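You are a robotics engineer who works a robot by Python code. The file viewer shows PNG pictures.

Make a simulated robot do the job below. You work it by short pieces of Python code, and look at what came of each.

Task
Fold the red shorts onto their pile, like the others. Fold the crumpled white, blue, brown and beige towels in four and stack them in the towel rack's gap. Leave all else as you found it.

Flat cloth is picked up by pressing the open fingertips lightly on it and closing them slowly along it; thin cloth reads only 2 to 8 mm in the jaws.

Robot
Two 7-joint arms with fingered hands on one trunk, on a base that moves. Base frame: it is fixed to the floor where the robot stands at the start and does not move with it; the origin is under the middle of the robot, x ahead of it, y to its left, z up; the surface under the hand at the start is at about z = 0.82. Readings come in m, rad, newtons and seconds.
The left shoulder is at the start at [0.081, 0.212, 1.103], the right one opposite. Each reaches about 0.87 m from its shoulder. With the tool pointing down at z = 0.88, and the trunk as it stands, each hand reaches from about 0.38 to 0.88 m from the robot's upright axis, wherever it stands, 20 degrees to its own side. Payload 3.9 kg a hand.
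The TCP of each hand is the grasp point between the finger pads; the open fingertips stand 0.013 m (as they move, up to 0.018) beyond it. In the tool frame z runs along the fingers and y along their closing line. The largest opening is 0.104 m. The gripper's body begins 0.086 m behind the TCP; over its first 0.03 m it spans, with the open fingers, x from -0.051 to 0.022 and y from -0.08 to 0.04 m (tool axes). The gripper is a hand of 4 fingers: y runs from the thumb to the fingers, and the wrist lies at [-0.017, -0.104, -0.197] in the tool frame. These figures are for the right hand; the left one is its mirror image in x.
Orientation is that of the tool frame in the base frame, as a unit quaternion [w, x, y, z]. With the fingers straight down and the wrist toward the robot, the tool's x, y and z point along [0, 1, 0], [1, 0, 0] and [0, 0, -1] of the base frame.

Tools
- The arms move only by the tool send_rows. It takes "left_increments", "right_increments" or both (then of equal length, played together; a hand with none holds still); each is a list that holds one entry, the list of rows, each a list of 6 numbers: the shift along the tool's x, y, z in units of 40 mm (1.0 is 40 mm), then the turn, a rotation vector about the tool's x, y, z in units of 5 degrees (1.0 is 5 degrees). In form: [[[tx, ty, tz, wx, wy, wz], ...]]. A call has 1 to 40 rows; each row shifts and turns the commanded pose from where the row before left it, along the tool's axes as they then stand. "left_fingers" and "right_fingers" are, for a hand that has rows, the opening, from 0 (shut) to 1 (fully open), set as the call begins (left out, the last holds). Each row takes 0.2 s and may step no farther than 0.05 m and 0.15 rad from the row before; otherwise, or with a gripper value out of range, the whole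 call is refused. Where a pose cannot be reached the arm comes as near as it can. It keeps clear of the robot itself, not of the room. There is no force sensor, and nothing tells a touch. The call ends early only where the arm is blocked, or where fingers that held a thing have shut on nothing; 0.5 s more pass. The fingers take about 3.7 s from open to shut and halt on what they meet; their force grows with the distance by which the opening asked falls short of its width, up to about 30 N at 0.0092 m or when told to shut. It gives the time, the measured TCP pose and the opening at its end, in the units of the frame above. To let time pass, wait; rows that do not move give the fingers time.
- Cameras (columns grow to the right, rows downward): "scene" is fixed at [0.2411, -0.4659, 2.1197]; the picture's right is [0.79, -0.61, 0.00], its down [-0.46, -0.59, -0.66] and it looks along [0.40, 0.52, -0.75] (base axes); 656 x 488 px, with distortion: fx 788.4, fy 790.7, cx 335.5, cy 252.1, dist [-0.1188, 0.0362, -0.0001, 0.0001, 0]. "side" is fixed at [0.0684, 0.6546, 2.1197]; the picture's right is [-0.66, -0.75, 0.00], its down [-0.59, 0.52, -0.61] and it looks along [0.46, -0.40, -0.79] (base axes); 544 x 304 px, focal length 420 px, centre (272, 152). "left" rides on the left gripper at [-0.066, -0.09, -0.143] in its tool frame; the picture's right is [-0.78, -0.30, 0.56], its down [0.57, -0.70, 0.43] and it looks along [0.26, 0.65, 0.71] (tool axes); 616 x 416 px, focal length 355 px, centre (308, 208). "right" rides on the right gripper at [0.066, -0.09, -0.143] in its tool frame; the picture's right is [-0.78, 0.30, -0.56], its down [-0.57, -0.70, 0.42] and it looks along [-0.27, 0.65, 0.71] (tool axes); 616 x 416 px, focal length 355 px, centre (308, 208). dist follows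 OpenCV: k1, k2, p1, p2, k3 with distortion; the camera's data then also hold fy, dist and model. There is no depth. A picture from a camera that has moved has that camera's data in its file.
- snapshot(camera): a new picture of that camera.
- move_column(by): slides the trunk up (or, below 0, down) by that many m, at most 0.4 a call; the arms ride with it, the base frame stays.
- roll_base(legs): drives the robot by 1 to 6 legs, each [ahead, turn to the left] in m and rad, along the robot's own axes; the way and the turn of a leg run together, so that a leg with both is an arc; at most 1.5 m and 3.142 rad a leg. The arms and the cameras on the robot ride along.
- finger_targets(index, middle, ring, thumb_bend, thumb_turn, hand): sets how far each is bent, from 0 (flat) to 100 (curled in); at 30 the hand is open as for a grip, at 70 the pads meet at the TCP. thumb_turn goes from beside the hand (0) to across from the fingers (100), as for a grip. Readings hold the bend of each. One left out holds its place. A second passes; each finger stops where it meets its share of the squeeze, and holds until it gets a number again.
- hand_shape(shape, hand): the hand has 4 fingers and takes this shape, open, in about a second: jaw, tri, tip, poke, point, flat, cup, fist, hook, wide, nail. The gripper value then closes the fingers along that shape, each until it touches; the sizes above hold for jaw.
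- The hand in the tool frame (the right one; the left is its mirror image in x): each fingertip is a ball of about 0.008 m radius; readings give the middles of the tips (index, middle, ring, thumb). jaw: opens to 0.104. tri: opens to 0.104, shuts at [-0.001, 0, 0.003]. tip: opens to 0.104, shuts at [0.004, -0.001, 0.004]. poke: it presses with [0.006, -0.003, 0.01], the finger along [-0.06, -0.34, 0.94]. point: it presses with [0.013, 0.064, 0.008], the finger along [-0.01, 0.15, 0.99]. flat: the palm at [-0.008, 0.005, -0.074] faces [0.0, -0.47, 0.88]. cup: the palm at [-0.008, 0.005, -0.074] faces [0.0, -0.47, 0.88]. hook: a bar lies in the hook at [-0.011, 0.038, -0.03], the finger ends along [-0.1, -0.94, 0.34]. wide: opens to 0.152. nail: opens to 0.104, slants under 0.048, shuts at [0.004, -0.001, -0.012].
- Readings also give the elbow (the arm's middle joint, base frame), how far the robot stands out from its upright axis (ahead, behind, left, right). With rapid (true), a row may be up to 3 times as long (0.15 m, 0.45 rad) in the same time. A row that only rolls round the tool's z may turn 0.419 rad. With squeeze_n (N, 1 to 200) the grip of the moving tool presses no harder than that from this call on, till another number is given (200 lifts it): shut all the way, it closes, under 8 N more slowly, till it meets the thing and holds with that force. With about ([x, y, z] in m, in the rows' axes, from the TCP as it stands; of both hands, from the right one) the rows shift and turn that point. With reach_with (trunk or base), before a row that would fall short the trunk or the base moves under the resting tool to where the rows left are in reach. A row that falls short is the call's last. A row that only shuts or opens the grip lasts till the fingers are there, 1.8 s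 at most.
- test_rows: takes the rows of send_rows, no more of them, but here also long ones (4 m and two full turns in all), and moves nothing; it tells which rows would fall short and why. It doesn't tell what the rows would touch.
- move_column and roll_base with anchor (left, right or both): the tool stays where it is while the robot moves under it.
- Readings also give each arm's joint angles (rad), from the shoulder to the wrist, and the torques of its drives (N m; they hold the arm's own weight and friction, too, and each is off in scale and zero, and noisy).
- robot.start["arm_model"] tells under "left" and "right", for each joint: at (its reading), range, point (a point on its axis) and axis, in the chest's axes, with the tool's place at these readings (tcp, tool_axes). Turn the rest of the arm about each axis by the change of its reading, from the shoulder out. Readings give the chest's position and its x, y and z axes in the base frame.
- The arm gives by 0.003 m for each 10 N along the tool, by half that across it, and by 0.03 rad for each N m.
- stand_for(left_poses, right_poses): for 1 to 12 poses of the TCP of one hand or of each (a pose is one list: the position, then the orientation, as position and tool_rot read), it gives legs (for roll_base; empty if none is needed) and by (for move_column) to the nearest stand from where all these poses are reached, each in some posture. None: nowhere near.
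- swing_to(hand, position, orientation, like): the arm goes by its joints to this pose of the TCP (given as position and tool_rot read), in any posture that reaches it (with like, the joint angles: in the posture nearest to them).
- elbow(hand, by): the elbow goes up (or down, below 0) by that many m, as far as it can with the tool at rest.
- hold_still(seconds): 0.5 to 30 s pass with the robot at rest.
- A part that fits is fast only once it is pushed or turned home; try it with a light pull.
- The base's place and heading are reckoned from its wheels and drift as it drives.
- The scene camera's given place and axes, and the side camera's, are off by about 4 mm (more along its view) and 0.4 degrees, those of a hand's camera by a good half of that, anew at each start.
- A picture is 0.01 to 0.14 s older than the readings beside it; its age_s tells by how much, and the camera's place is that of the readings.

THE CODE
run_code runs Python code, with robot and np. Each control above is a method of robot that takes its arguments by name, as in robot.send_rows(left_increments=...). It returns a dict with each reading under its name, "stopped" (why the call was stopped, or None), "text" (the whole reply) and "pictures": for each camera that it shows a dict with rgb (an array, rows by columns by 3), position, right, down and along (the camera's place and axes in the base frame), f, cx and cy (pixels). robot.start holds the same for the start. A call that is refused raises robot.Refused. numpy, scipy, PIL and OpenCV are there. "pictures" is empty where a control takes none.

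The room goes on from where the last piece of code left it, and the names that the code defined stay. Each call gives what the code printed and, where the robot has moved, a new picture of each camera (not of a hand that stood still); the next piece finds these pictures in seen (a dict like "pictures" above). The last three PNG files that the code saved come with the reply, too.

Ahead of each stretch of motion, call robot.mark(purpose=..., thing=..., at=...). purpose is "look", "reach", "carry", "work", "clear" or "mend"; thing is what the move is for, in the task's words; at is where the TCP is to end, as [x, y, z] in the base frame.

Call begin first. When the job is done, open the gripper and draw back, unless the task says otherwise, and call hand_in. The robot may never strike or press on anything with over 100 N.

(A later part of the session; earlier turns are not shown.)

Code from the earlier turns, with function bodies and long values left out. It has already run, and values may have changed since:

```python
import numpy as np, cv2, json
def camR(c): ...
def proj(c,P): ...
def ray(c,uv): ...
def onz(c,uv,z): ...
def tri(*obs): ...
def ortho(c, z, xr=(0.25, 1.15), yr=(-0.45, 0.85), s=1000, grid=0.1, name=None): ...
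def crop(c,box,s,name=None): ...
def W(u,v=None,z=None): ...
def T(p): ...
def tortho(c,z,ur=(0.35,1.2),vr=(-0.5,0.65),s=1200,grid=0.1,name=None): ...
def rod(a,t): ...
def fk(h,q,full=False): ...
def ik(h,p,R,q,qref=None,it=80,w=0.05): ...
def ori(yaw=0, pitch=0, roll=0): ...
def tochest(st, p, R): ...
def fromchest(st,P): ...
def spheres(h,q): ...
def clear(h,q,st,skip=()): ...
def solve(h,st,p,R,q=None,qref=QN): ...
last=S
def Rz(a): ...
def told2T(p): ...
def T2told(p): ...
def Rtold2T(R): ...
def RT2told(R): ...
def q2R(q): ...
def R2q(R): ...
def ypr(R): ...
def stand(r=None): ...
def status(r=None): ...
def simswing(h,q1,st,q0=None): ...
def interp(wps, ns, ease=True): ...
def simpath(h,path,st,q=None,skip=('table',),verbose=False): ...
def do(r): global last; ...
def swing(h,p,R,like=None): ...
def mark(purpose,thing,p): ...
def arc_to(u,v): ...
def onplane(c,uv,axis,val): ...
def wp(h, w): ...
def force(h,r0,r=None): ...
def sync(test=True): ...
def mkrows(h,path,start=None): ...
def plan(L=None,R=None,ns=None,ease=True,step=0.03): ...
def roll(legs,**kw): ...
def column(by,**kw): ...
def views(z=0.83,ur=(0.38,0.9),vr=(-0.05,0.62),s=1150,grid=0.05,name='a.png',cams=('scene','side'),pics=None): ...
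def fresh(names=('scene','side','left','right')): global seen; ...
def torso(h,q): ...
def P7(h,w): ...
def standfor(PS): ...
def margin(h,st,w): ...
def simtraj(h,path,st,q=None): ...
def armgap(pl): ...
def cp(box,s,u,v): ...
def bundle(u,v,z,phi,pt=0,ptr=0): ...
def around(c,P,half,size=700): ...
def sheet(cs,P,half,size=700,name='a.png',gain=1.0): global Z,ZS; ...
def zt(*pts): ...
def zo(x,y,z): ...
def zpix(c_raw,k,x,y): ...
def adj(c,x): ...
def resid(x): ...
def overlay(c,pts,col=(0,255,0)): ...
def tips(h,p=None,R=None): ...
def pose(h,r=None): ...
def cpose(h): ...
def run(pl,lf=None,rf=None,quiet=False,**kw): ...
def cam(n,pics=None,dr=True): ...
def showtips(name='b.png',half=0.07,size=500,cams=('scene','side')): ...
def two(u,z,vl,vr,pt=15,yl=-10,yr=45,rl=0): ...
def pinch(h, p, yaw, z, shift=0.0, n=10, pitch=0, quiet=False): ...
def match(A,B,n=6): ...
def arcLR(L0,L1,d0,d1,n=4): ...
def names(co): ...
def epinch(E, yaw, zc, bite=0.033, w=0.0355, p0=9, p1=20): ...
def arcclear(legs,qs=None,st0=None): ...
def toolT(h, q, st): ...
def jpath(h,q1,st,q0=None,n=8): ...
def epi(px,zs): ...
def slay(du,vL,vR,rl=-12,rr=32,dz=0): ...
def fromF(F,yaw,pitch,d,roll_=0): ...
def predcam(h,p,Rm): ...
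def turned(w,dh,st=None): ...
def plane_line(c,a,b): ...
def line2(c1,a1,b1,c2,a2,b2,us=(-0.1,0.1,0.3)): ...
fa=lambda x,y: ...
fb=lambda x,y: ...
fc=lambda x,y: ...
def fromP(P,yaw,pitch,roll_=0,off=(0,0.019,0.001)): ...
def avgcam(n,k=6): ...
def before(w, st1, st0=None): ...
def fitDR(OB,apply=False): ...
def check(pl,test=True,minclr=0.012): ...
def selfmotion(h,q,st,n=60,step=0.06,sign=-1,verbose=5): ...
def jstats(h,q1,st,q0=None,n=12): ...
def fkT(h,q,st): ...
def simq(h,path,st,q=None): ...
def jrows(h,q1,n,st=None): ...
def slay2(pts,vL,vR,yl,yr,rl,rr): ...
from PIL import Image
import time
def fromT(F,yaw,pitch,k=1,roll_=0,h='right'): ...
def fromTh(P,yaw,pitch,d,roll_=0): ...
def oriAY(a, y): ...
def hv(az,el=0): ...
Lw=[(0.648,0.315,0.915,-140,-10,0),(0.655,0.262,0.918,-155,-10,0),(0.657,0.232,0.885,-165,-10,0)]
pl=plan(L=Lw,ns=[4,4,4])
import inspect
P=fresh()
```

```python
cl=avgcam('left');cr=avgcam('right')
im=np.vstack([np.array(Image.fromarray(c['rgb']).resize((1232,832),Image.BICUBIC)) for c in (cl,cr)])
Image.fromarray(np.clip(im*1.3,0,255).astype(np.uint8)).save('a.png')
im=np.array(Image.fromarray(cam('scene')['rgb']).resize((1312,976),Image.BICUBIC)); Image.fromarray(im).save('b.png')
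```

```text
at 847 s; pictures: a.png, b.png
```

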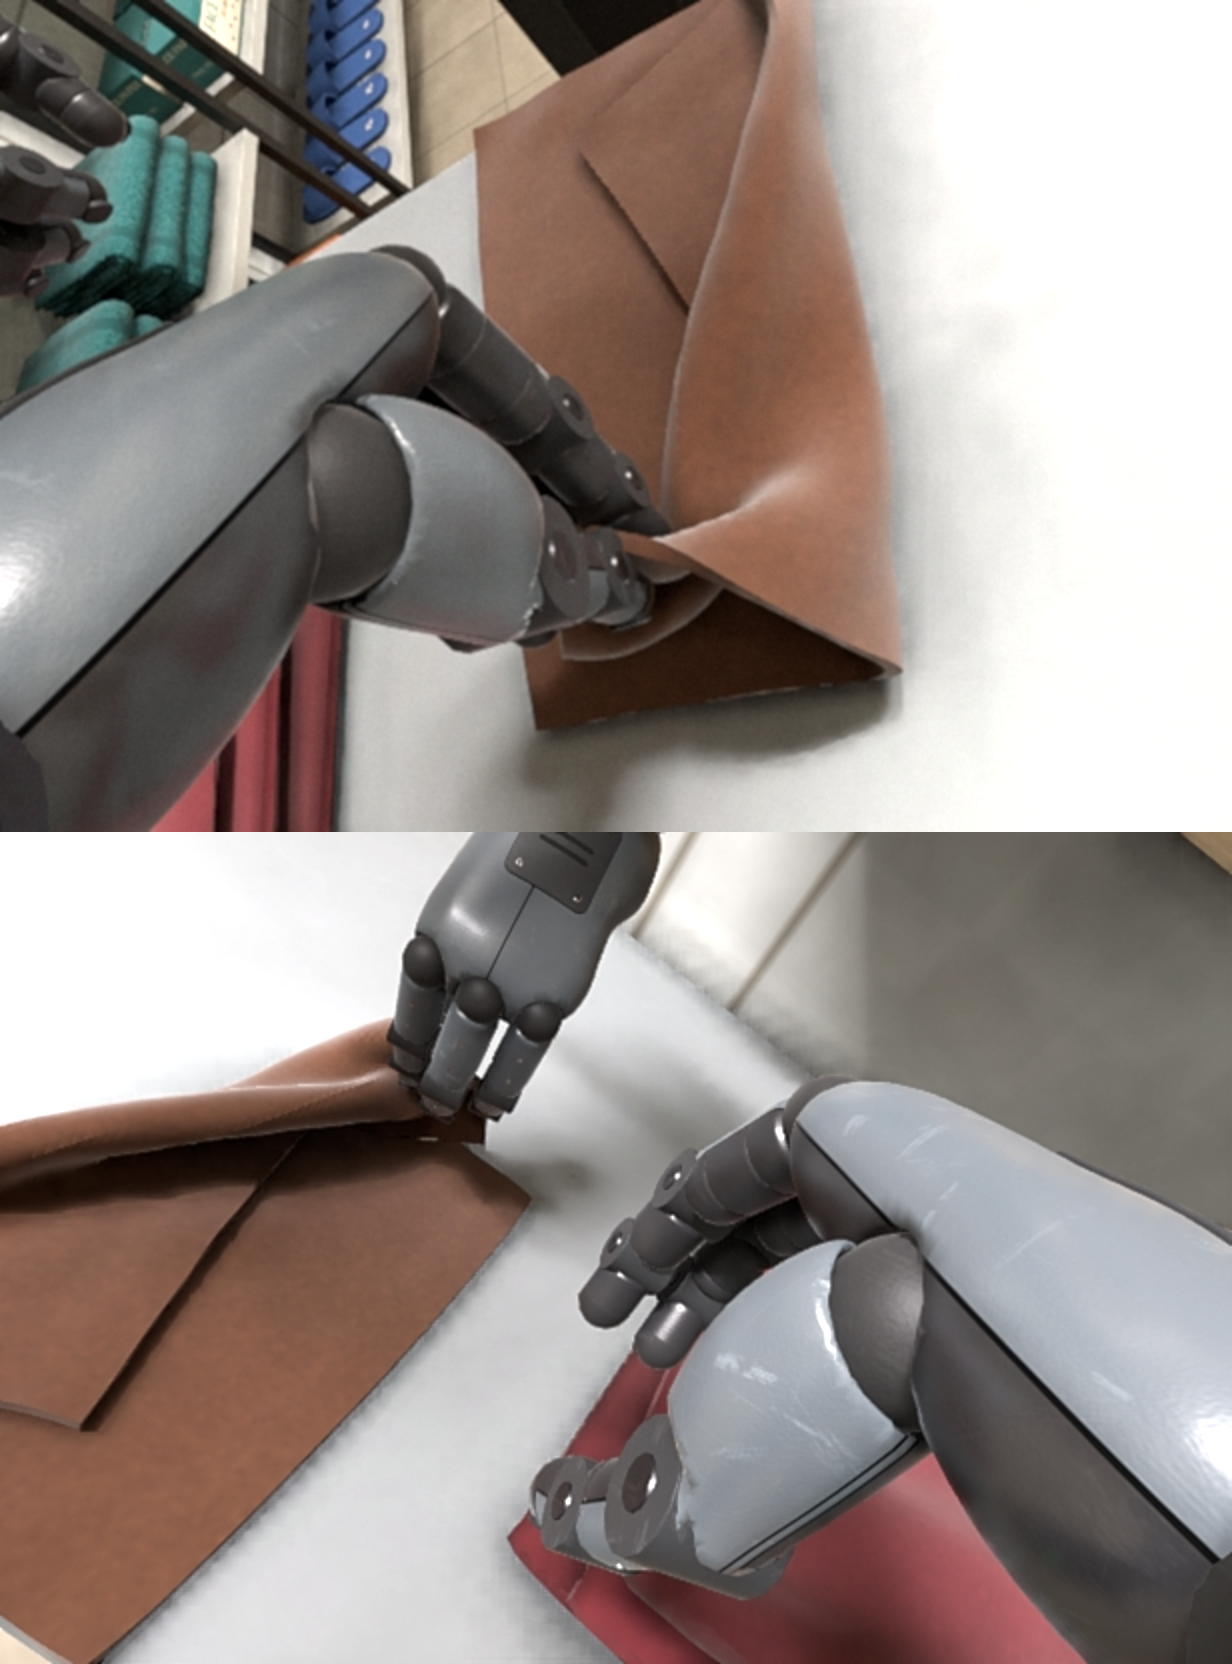

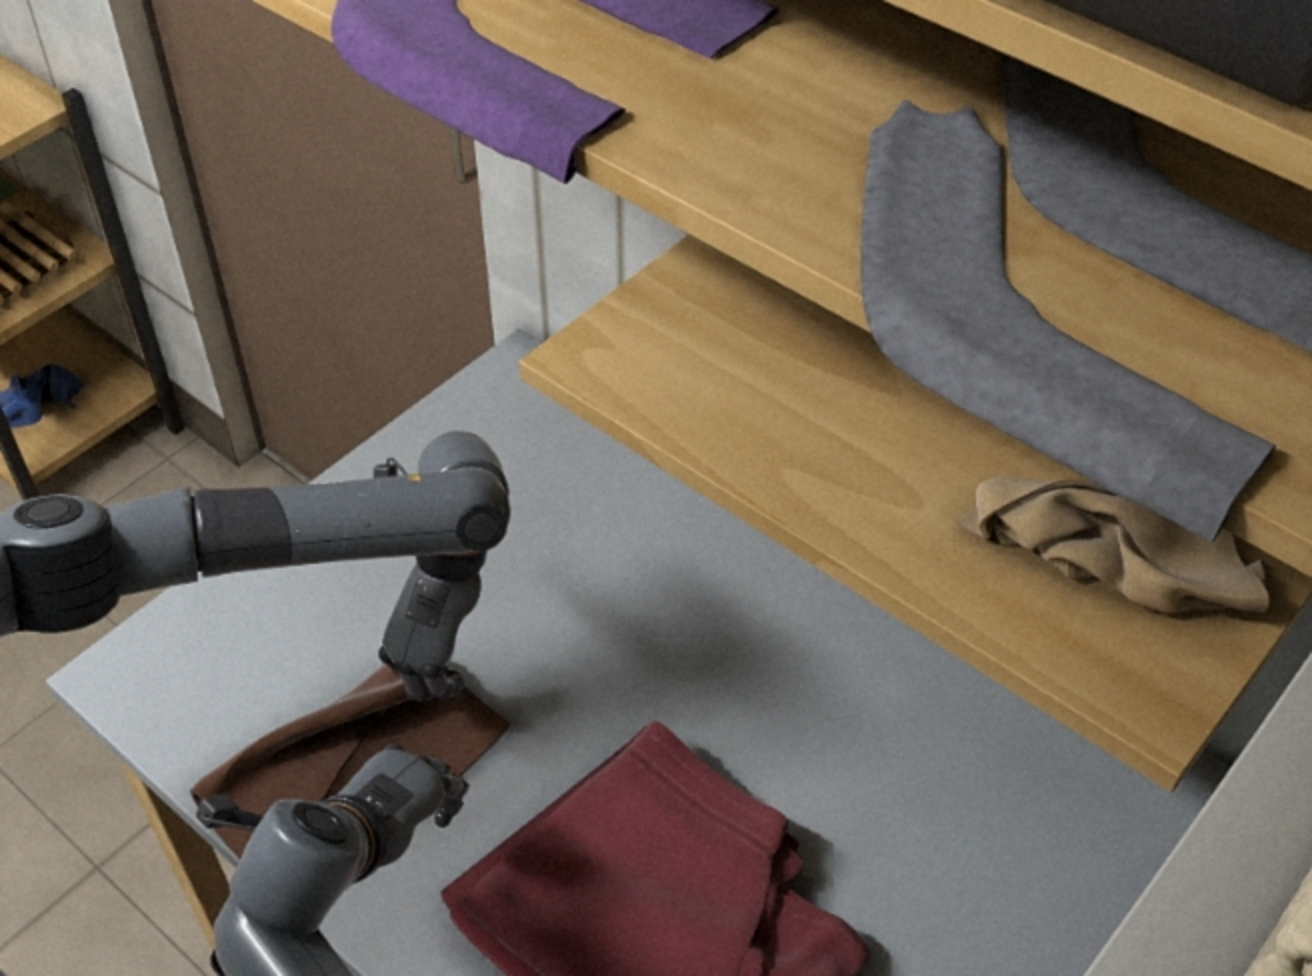

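```python
sheet([cl,cr],(0.50,0.235,0.832),0.09,size=750,gain=1.4)
```

```text
at 847 s; pictures: a.png
```

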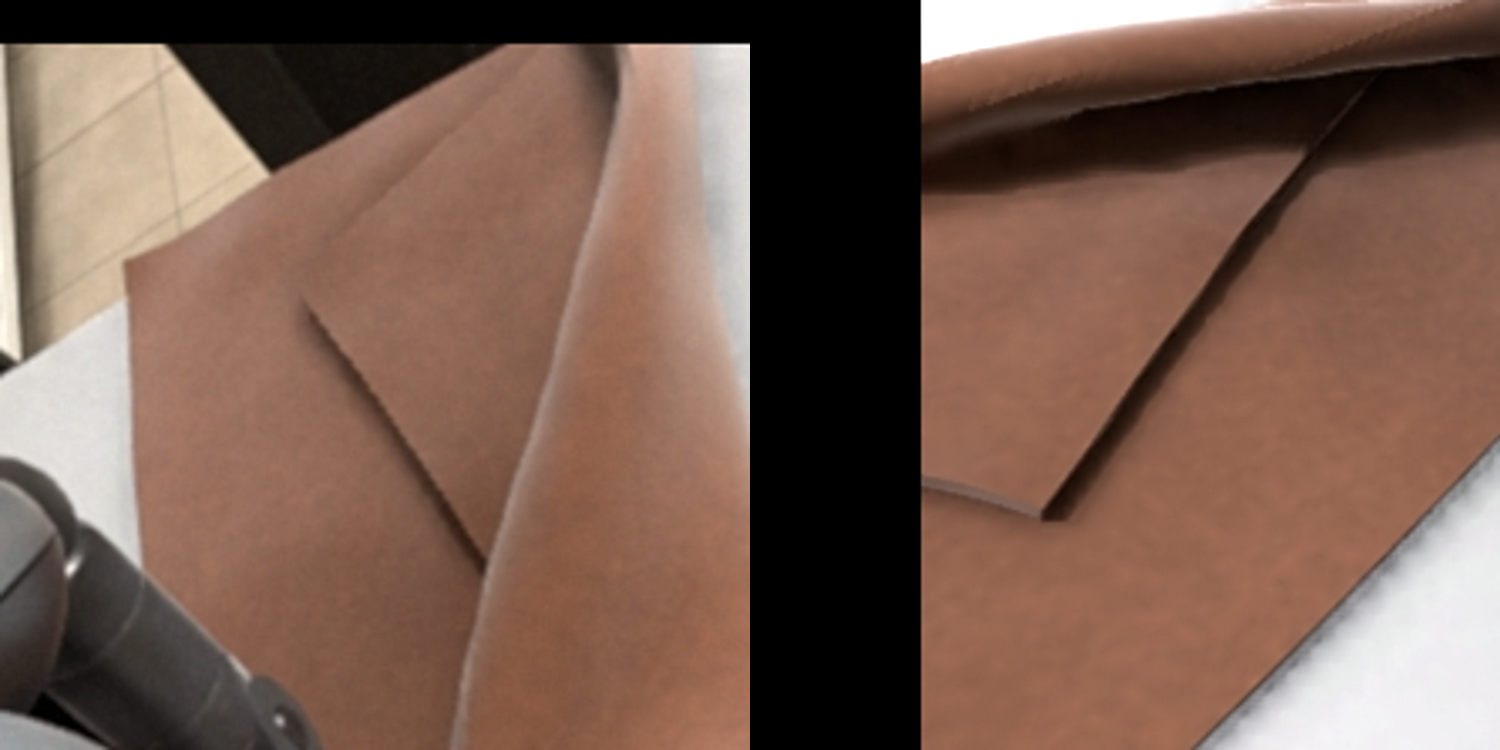

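```python
print('B',zt((303,300),(1043,512)))
match([(303,300),(395,425),(485,565)],[(1043,512),(1160,350),(1240,240),(1385,72)],n=4)
print('C',tri((cl,(475/2,128/2)),(cr,(90/2,(1662-832)/2))))
print('D',tri((cl,(537/2,728/2)),(cr,(531/2,(1199-832)/2))))
for z in (0.828,0.832):
    print(z,'C',onz(cl,(475/2,128/2),z).round(3),'D',onz(cl,(537/2,728/2),z).round(3),onz(cr,(531/2,(1199-832)/2),z).round(3),'foldfar',onz(cl,(900/2,670/2),z).round(3))
print(cl['position'],cr['position'])
print(tips('left').round(3)); print(tips('right').round(3))
```

```text
B (array([0.466, 0.221, 0.834]), array([0.001, 0.001]))
[303. 300.] [1062.  485.] (array([0.471, 0.222, 0.838]), array([0., 0.]))
[334. 342.] [1111.  418.] (array([0.488, 0.228, 0.837]), array([0., 0.]))
[364. 383.] [1150.  364.] (array([0.504, 0.233, 0.836]), array([0., 0.]))
[395. 425.] [1183.  318.] (array([0.519, 0.237, 0.835]), array([0., 0.]))
[395. 425.] [1183.  318.] (array([0.519, 0.237, 0.835]), array([0., 0.]))
[425. 472.] [1223.  263.] (array([0.536, 0.242, 0.837]), array([0., 0.]))
[455. 518.] [1252.  226.] (array([0.551, 0.246, 0.836]), array([0., 0.]))
[485. 565.] [1276.  198.] (array([0.564, 0.249, 0.834]), array([0., 0.]))
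C (array([0.418, 0.169, 0.836]), array([0.001, 0.001]))
D (array([0.687, 0.161, 0.831]), array([0., 0.]))
0.828 C [0.406 0.164 0.828] D [0.687 0.159 0.828] [0.691 0.161 0.828] foldfar [0.693 0.279 0.828]
0.832 C [0.412 0.167 0.832] D [0.687 0.162 0.832] [0.686 0.161 0.832] foldfar [0.693 0.279 0.832]
[0.701 0.313 1.041] [0.383 0.131 1.099]
[[0.651 0.238 0.88 ]
 [0.655 0.22  0.877]
 [0.665 0.205 0.883]
 [0.664 0.229 0.883]]
[[0.524 0.115 0.962]
 [0.527 0.094 0.959]
 [0.53  0.074 0.96 ]
 [0.472 0.098 0.954]]
at 847 s; pictures: none, as the robot has not moved
```

```python
B=np.array([0.467,0.221]); ed=np.array([0.564-0.467,0.249-0.221]); ed/=np.linalg.norm(ed); print(np.degrees(np.arctan2(ed[1],ed[0])))
E=B+0.022*ed
w0,ws,ns=epinch(E,106,0.839,0.036,0.0405,0,2)
print(np.round(w0,4),np.round(ws,4),ns)
up=(w0[0],w0[1],0.868,106,0,0)
pl=plan(R=[(0.492,0.17,0.935,62,4,3),up],ns=[10,9])
print(check(pl))
print(simpath('right',pl['right'],stand())[1:])
```

```text
16.101302399158435
[  0.486   0.235   0.839 106.      0.      0.   ] [[  0.485   0.236   0.839 106.      0.      0.   ]
 [  0.483   0.244   0.839 106.      0.7     0.   ]
 [  0.48    0.254   0.839 106.      2.      0.   ]
 [  0.48    0.254   0.839 106.      2.      0.   ]] [1, 4, 3, 2]
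right 19 rows; max step 0.013 0.110 [ 1.24  0.75 -1.55  1.87  1.72 -0.7  -0.7 ] err 0.0 clr 0.139 ('rack2', 5, 2)
arm gap 0.056 13 [20, 19]
every row is in reach
True
(np.float64(0.0), (np.float64(0.139), 'rack2', 5, 2))
at 847 s; pictures: scene, side
```

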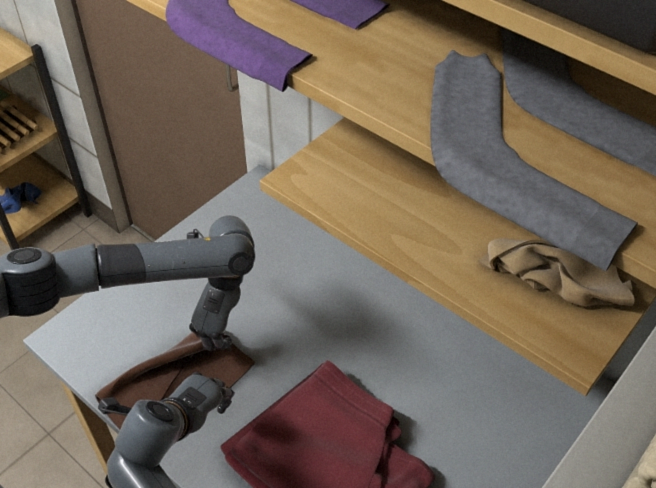

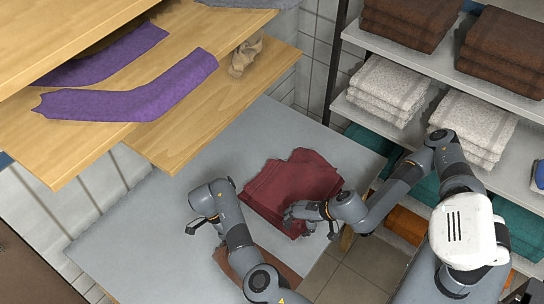

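```python
mark('mend','brown towel',(w0[0],w0[1],0.839))
pl=plan(R=[(0.492,0.17,0.93,60,4,3),(w0[0],w0[1]-0.004,0.875,102,0,0),(w0[0],w0[1],0.850,106,0,0)],ns=[9,7,4])
if check(pl): run(pl,rf=0.39)
fresh(); cl=avgcam('left',3);cr=avgcam('right',3)
print(tips('right').round(4))
sheet([overlay(cl,tips('right')),overlay(cr,tips('right'))],(0.485,0.235,0.835),0.07,size=750,gain=1.4)
```

```text
right 20 rows; max step 0.014 0.130 [ 1.23  0.73 -1.58  1.83  1.72 -0.67 -0.72] err 0.0001 clr 0.14 ('rack2', 5, 1)
arm gap 0.052 19 [20, 17]
every row is in reach
t 851.1 stopped None
  right [0.485 0.235 0.851] err [-0.3  0.4  0.6] ypr [106.    0.2   0.1] w 0.0402 bend [55, 54, 54, 54] q [ 1.2  0.7 -1.6  1.8  1.7 -0.7 -0.7] clr 0.245 low
[[0.469 0.261 0.847]
 [0.488 0.265 0.846]
 [0.508 0.271 0.851]
 [0.494 0.207 0.847]]
at 851 s; pictures: scene, right, side, a.png
```

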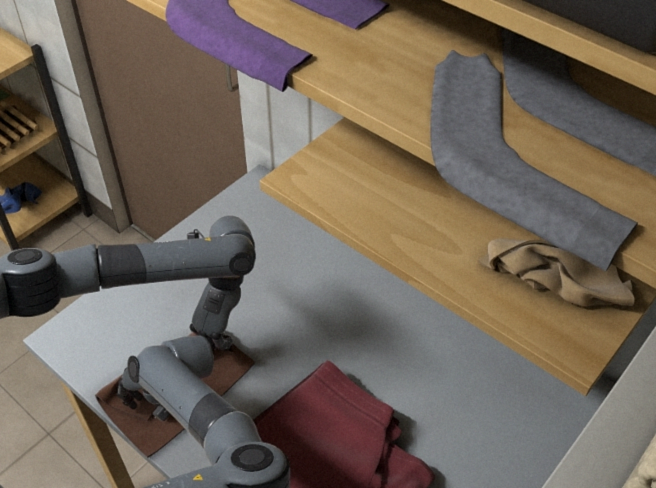

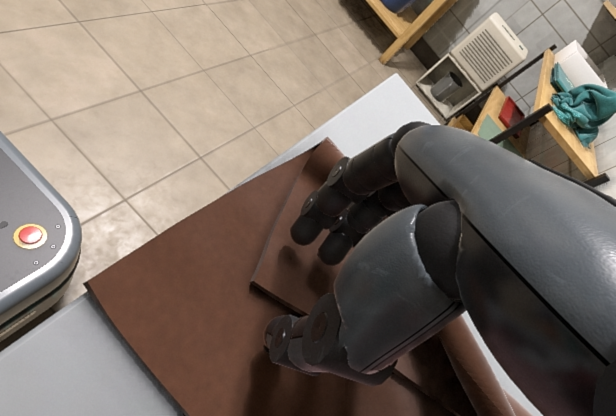

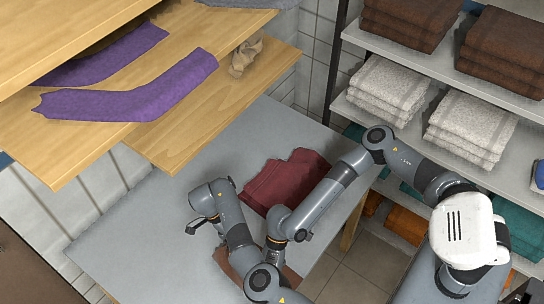

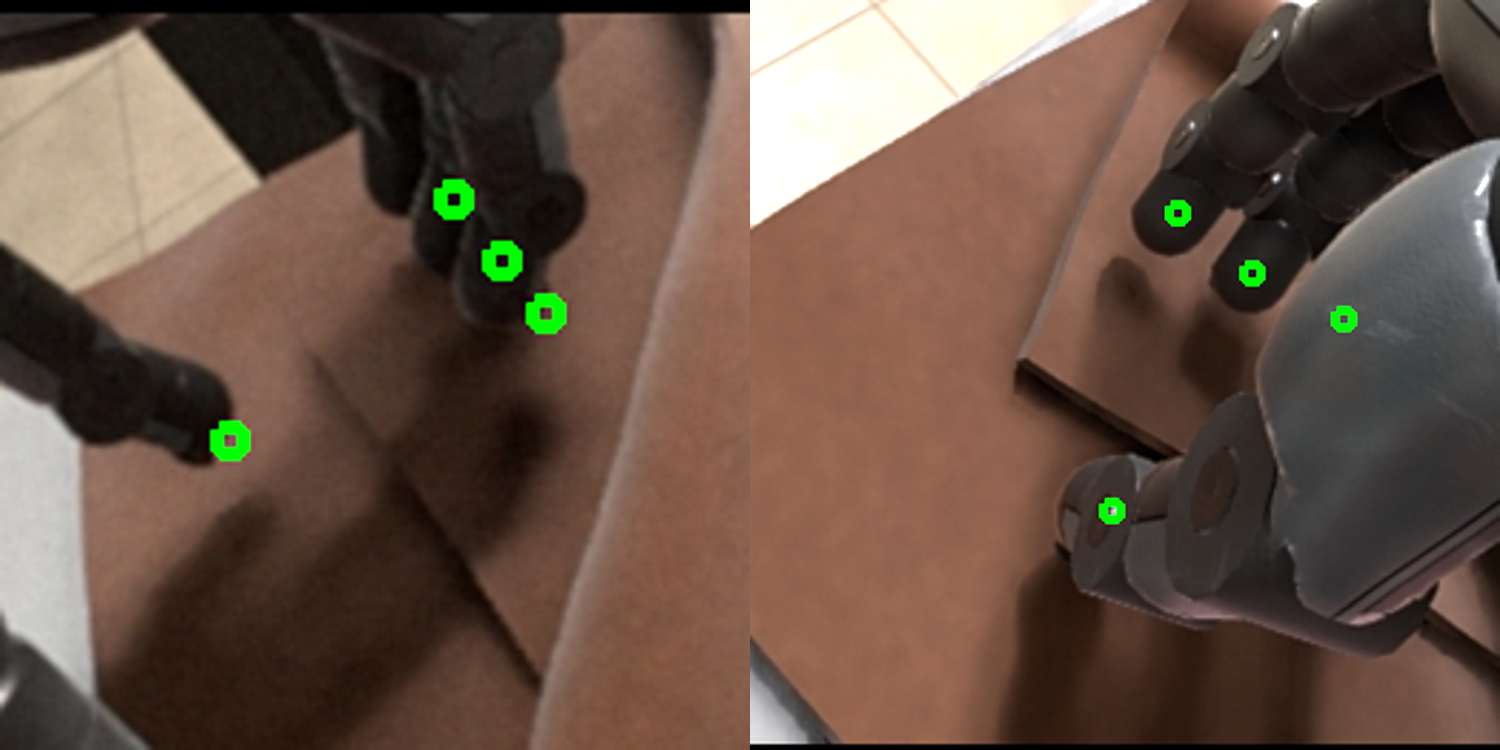

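```python
t=tips('right')
for z in (0.824,0.828,0.832,0.836):
    print(z,'idx shadow',zo(1130,290,z)-t[0],'mid shadow',zo(1212,352,z)-t[1],'B',zo(1025,360,z),'Bsh',zo(1015,388,z),'C',onz(cr,(86,283),z).round(4))
# tips seen from the left camera
print('thumb',zt((205,422),(1105,505)),'idx',zt((395,185),(1172,215)),'mid',zt((445,240),(1250,272)))
print('B',zt((313,352),(1025,360)),'idx shadow?',zt((520,437),(1330,420)))
print('C',tri((cl,(475/2,128/2)),(cr,(86,283))))
```

```text
0.824 idx shadow [ 0.007 -0.004 -0.023] mid shadow [ 0.01  -0.003 -0.022] B [0.47  0.228 0.824] Bsh [0.472 0.222 0.824] C [0.419 0.171 0.824]
0.828 idx shadow [ 0.006 -0.007 -0.019] mid shadow [ 0.009 -0.007 -0.018] B [0.469 0.226 0.828] Bsh [0.472 0.22  0.828] C [0.42  0.17  0.828]
0.832 idx shadow [ 0.006 -0.01  -0.015] mid shadow [ 0.008 -0.01  -0.014] B [0.469 0.223 0.832] Bsh [0.471 0.218 0.832] C [0.42  0.169 0.832]
0.836 idx shadow [ 0.005 -0.013 -0.011] mid shadow [ 0.007 -0.013 -0.01 ] B [0.468 0.221 0.836] Bsh [0.47  0.216 0.836] C [0.421 0.168 0.836]
thumb (array([0.491, 0.205, 0.852]), array([0., 0.])) idx (array([0.468, 0.253, 0.855]), array([0., 0.])) mid (array([0.486, 0.259, 0.854]), array([0.001, 0.001]))
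B (array([0.469, 0.222, 0.834]), array([0., 0.])) idx shadow? (array([0.521, 0.259, 0.842]), array([0., 0.]))
C (array([0.42 , 0.169, 0.837]), array([0.001, 0.001]))
at 851 s; pictures: none, as the robot has not moved
```

```python
run(plan(R=[(w0[0],w0[1],0.838,106,0,0)],ns=[3]))
fresh(); cl=avgcam('left',3);cr=avgcam('right',3)
print(tips('right').round(4), last['right_bend'])
sheet([cl,cr],(0.485,0.235,0.832),0.05,size=750,gain=1.7)
```

```text
t 851.9 stopped None
  right [0.485 0.236 0.84 ] err [-0.7  0.6  1.5] ypr [106.    0.2   0.1] w 0.0402 bend [55, 55, 54, 54] q [ 1.2  0.7 -1.6  1.8  1.7 -0.7 -0.7] clr 0.249 low
[[0.469 0.261 0.836]
 [0.488 0.266 0.835]
 [0.508 0.272 0.84 ]
 [0.493 0.208 0.836]] [55.0, 55.0, 54.0, 54.0, 100.0]
at 852 s; pictures: scene, right, side, a.png
```

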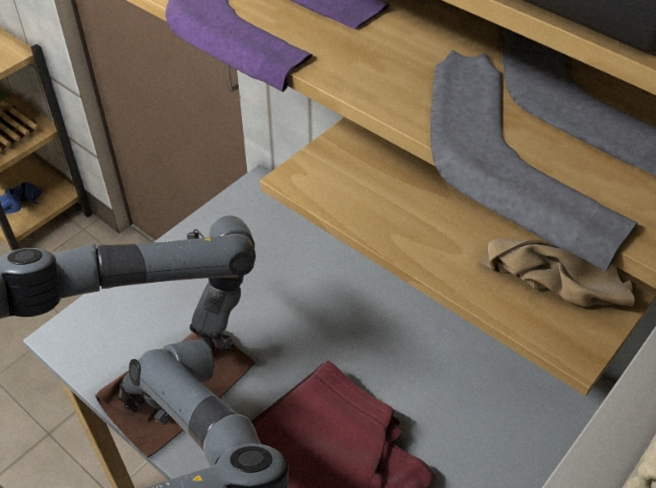

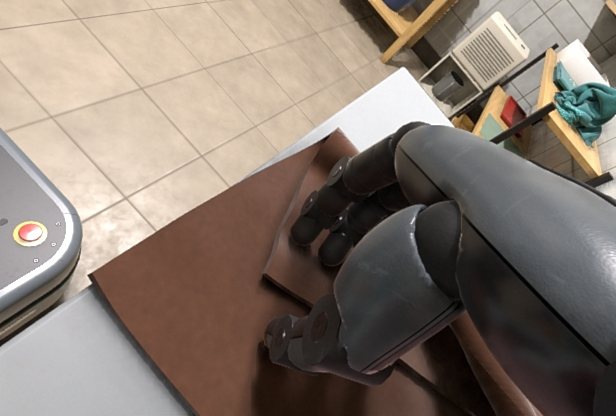

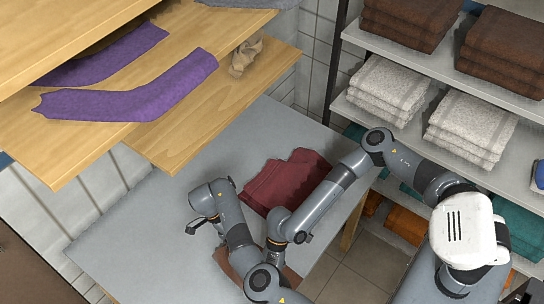

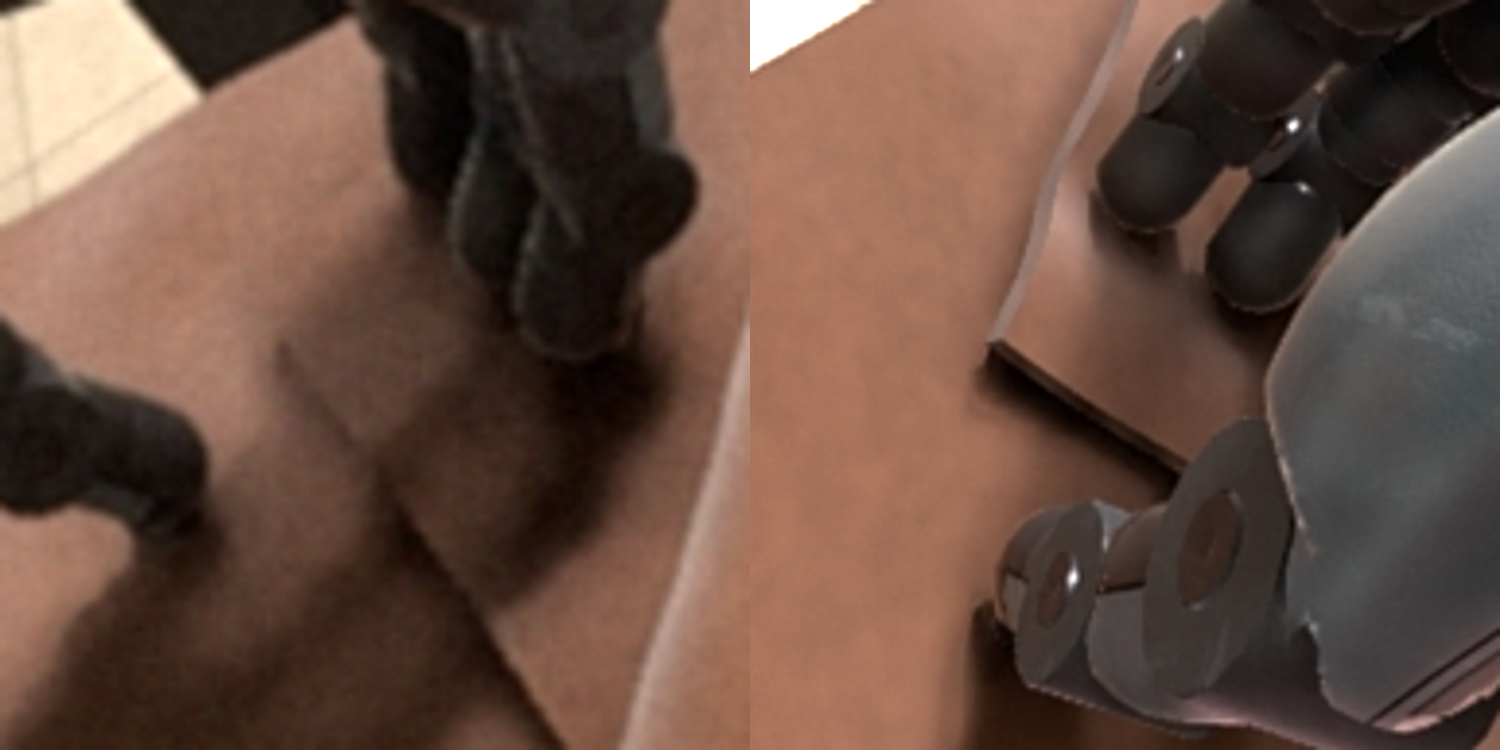

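```python
status()
w0,ws,ns=epinch(E,106,0.838,0.036,0.0405,0,0)
run(plan(R=ws,ns=ns,ease=False),rf=0)
fresh(); cl=avgcam('left',3);cr=avgcam('right',3)
print(tips('right').round(4), last['right_bend'])
sheet([cl,cr],(0.485,0.245,0.835),0.06,size=750,gain=1.7)
```

```text
t 851.9 stopped None stand [ 0.049  0.188 -0.441  1.247] out [0.74, 0.24, 0.29, 0.4]
  left [0.657 0.232 0.885] ypr [-164.8   -9.9    0.1] w 0.0 bend [70.0, 68.0, 72.0, 70.0, 100.0] q [ 1.28  0.17 -1.07  0.58  1.58 -1.73 -2.26] clr (np.float64(0.041), 'low', 15)
  right [0.485 0.236 0.84 ] ypr [106.    0.2   0.1] w 0.0402 bend [55.0, 55.0, 54.0, 54.0, 100.0] q [ 1.19  0.71 -1.57  1.81  1.7  -0.67 -0.74] clr (np.float64(0.249), 'low', 15)
t 854.4 stopped None
  right [0.48  0.255 0.841] err [-0.8  1.3  2.5] ypr [106.    0.2   0.1] w 0.0 bend [70, 71, 72, 70] q [ 1.2  0.7 -1.6  1.8  1.7 -0.7 -0.7] clr 0.255 low
[[0.472 0.258 0.837]
 [0.49  0.261 0.835]
 [0.508 0.263 0.84 ]
 [0.484 0.244 0.836]] [70.0, 71.0, 72.0, 70.0, 100.0]
at 854 s; pictures: scene, right, side, a.png
```

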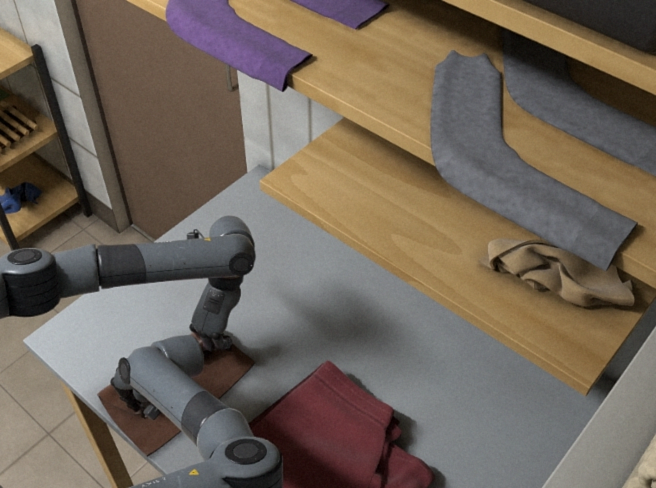

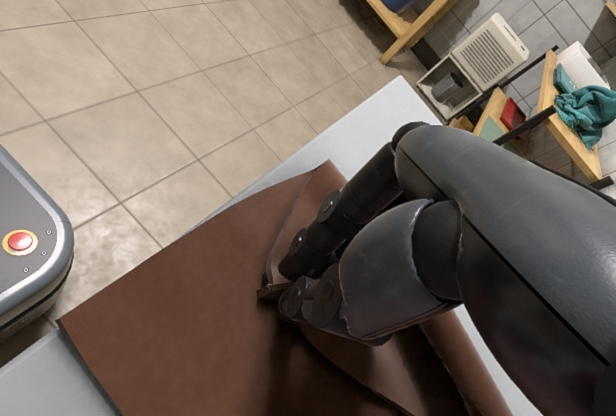

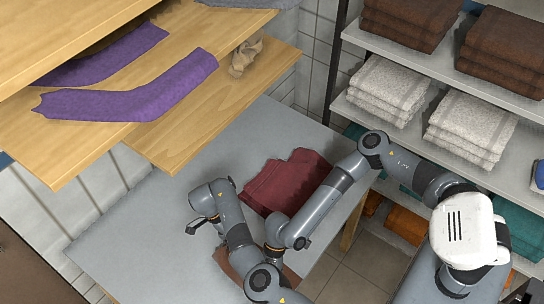

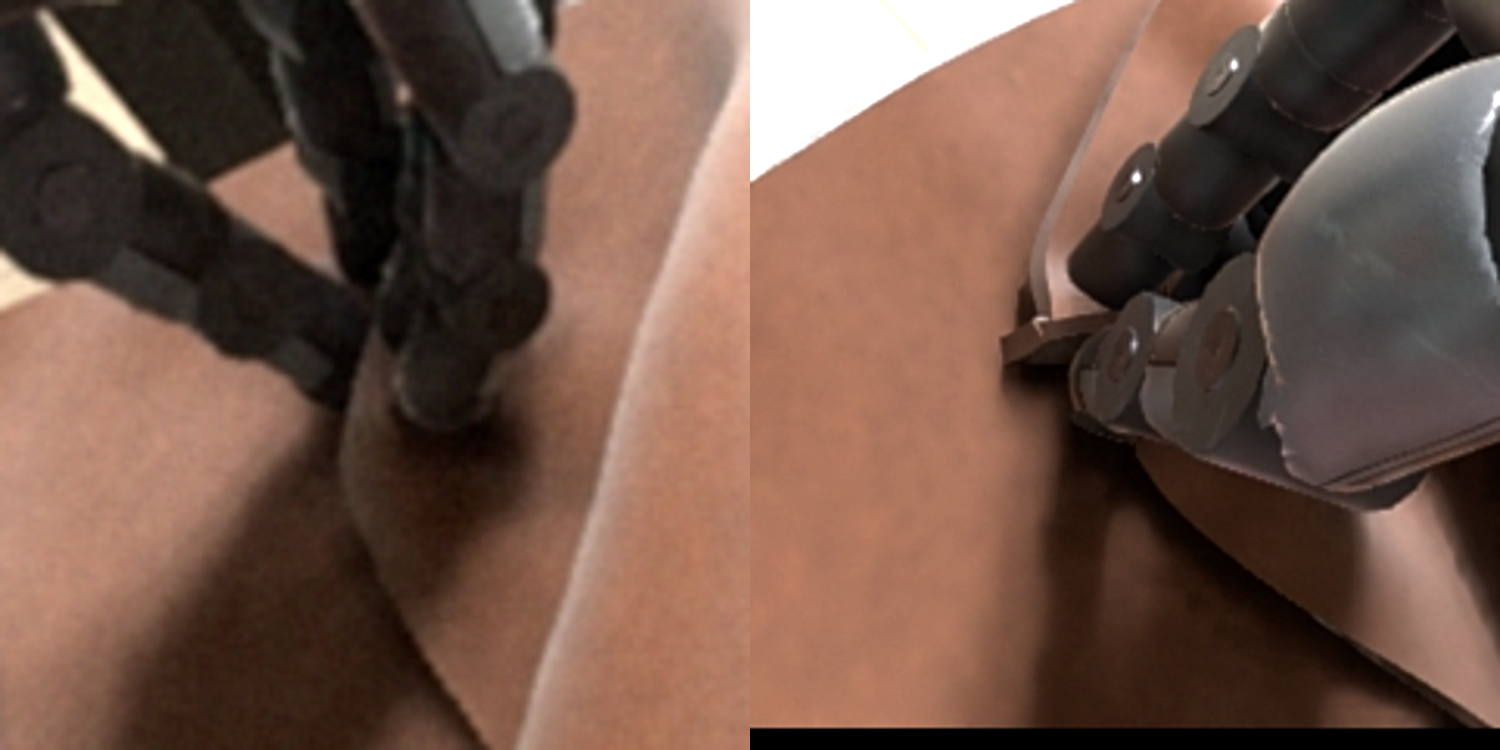

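```python
mark('work','brown towel',(0.44,0.196,0.856))
pl=plan(R=[(0.476,0.249,0.856,104,0,0),(0.440,0.197,0.858,90,0,0)],L=[(0.657,0.231,0.885,-165,-10,0),(0.655,0.220,0.880,-166,-10,0)],ns=[3,8])
if check(pl): run(pl)
fresh(); cl=avgcam('left',3);cr=avgcam('right',3)
im=np.vstack([np.array(Image.fromarray(c['rgb']).resize((1232,832),Image.BICUBIC)) for c in (cl,cr)])
Image.fromarray(np.clip(im*1.3,0,255).astype(np.uint8)).save('b.png')
views(z=0.835,ur=(0.36,0.80),vr=(0.02,0.46),s=1500,name='a.png')
```

```text
left 11 rows; max step 0.002 0.003 [ 1.26  0.16 -1.08  0.64  1.57 -1.72 -2.22] err 0.0001 clr 0.048 ('low', 15, 0)
right 11 rows; max step 0.010 0.039 [ 1.14  0.96 -1.66  2.16  1.14 -0.53 -0.07] err 0.0002 clr 0.208 ('rack2', 5, 10)
arm gap 0.045 0 [20, 17]
every row is in reach
t 857.1 stopped None
  left [0.655 0.22  0.879] err [-0.2 -0.1 -0.5] ypr [-165.7   -9.8    0.1] w 0.0 bend [70, 68, 72, 70] q [ 1.3  0.1 -1.1  0.5  1.6 -1.7 -2.3] clr 0.045 low
  right [0.44  0.198 0.859] err [-0.3  0.5  1. ] ypr [90.2  0.2 -0. ] w 0.0 bend [70, 71, 72, 70] q [ 1.1  1.  -1.7  2.2  1.1 -0.5 -0.1] clr 0.208 rack2
at 857 s; pictures: scene, right, left, side, b.png, a.png
```

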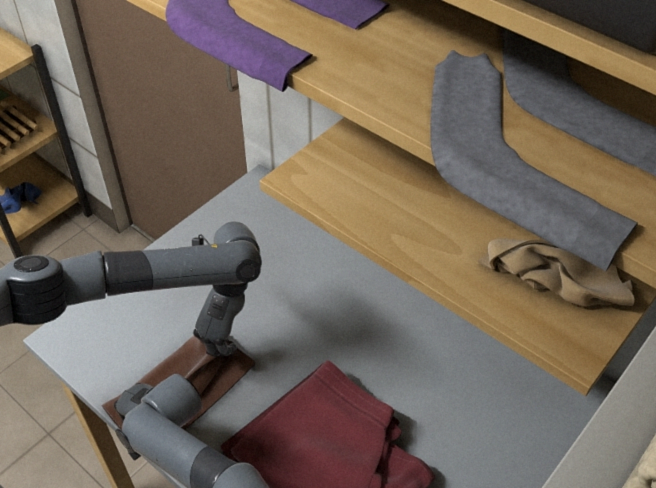

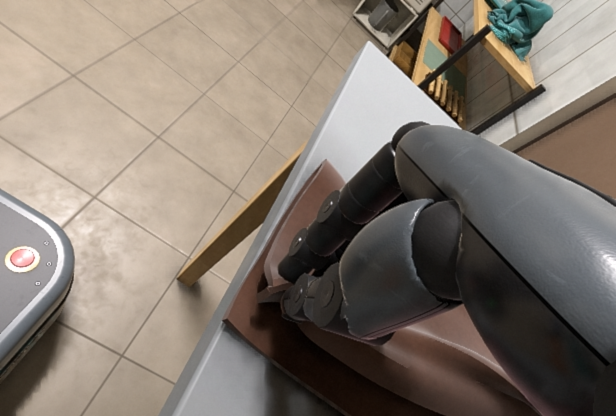

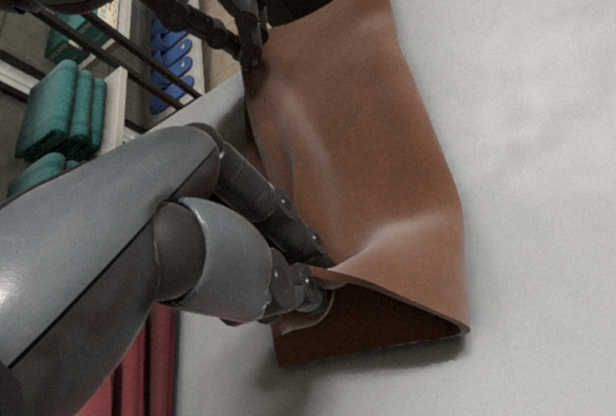

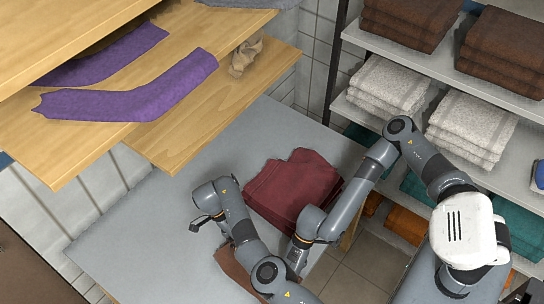

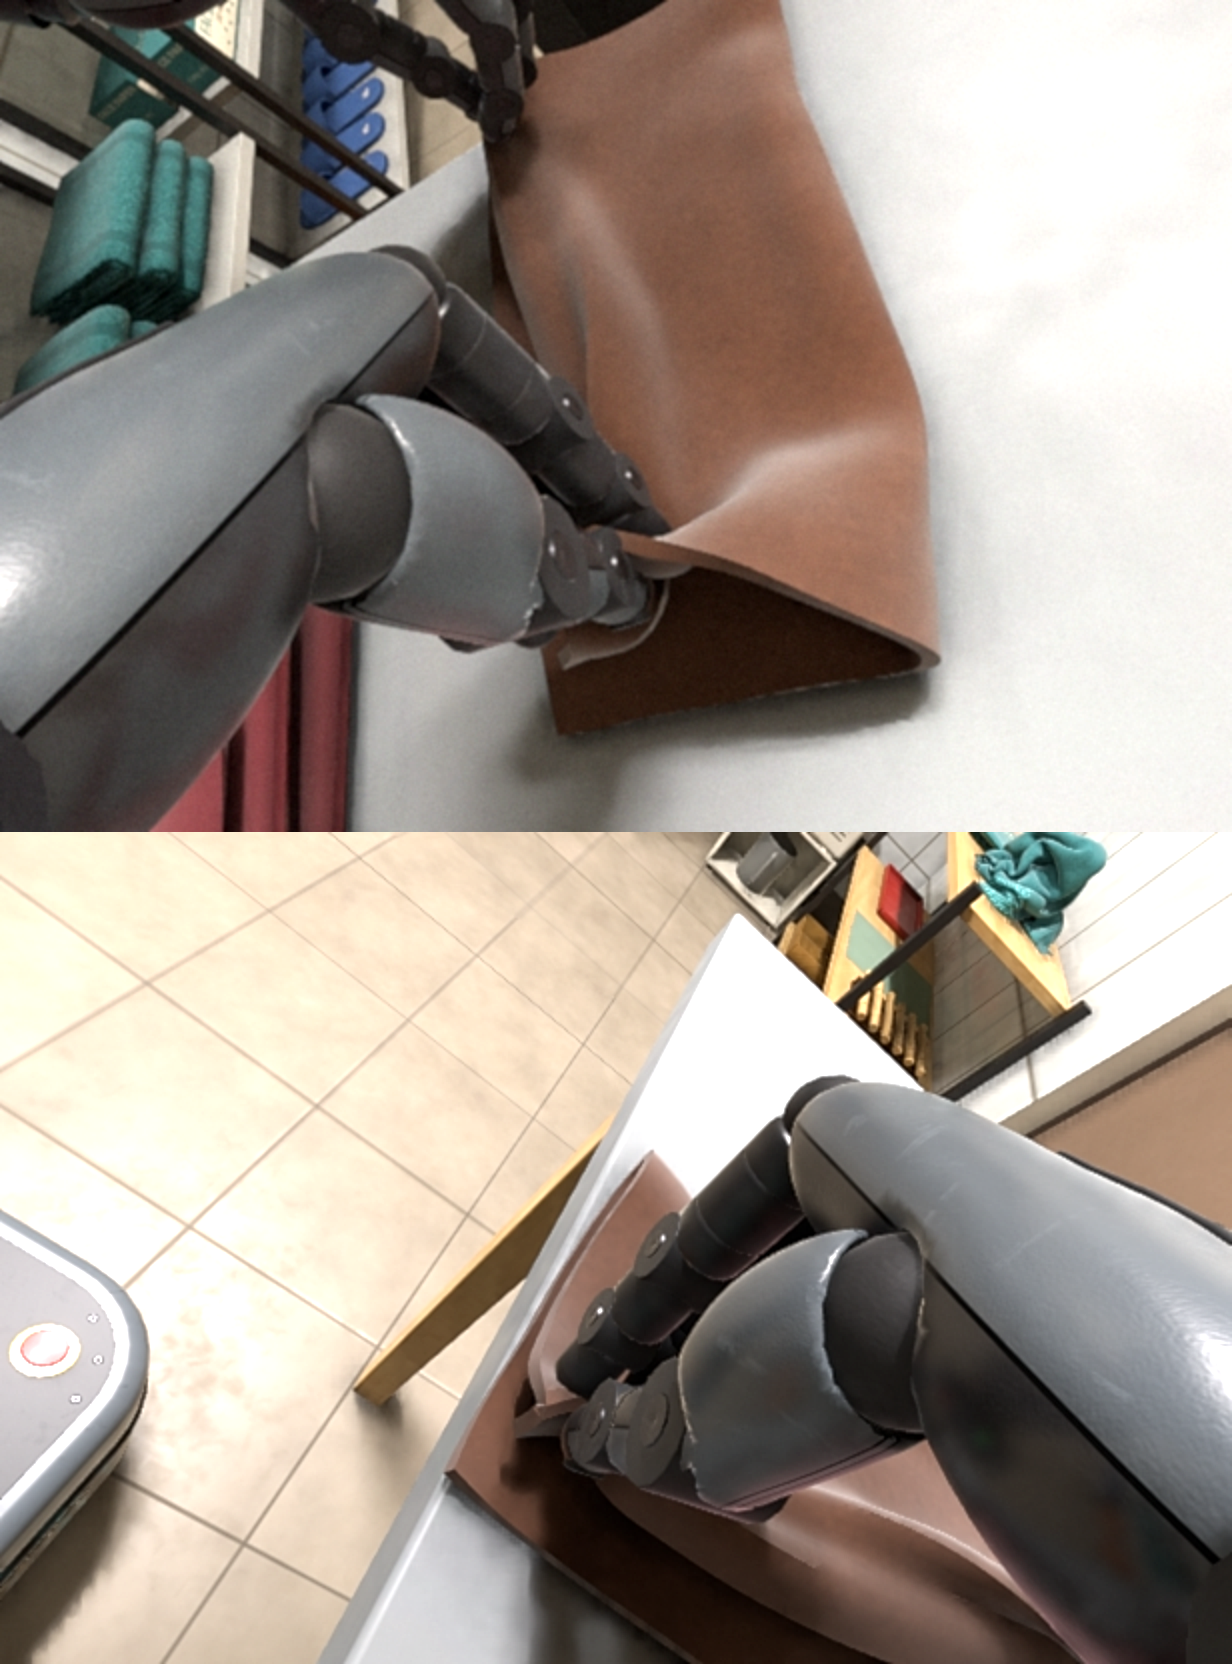

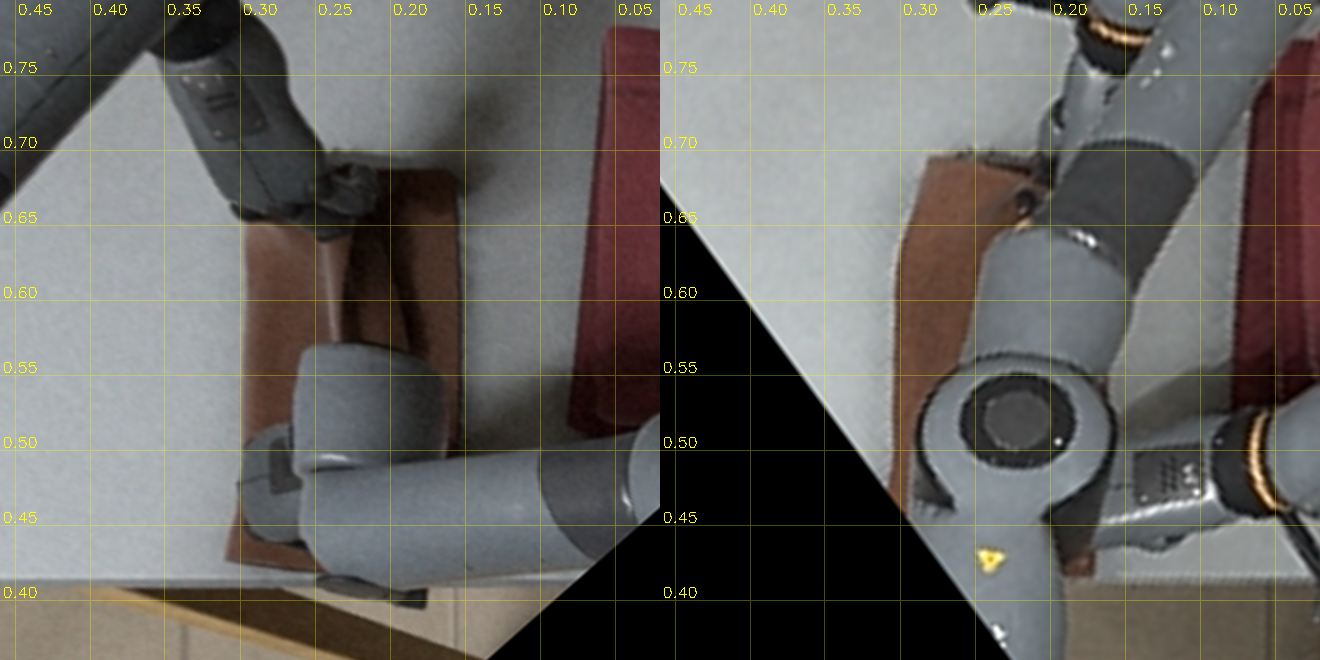

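```python
cs=avgcam('scene');cd=avgcam('side')
sheet([cl,cs,cd],(0.66,0.22,0.85),0.09,size=700,gain=1.5)
```

```text
at 857 s; pictures: a.png
```

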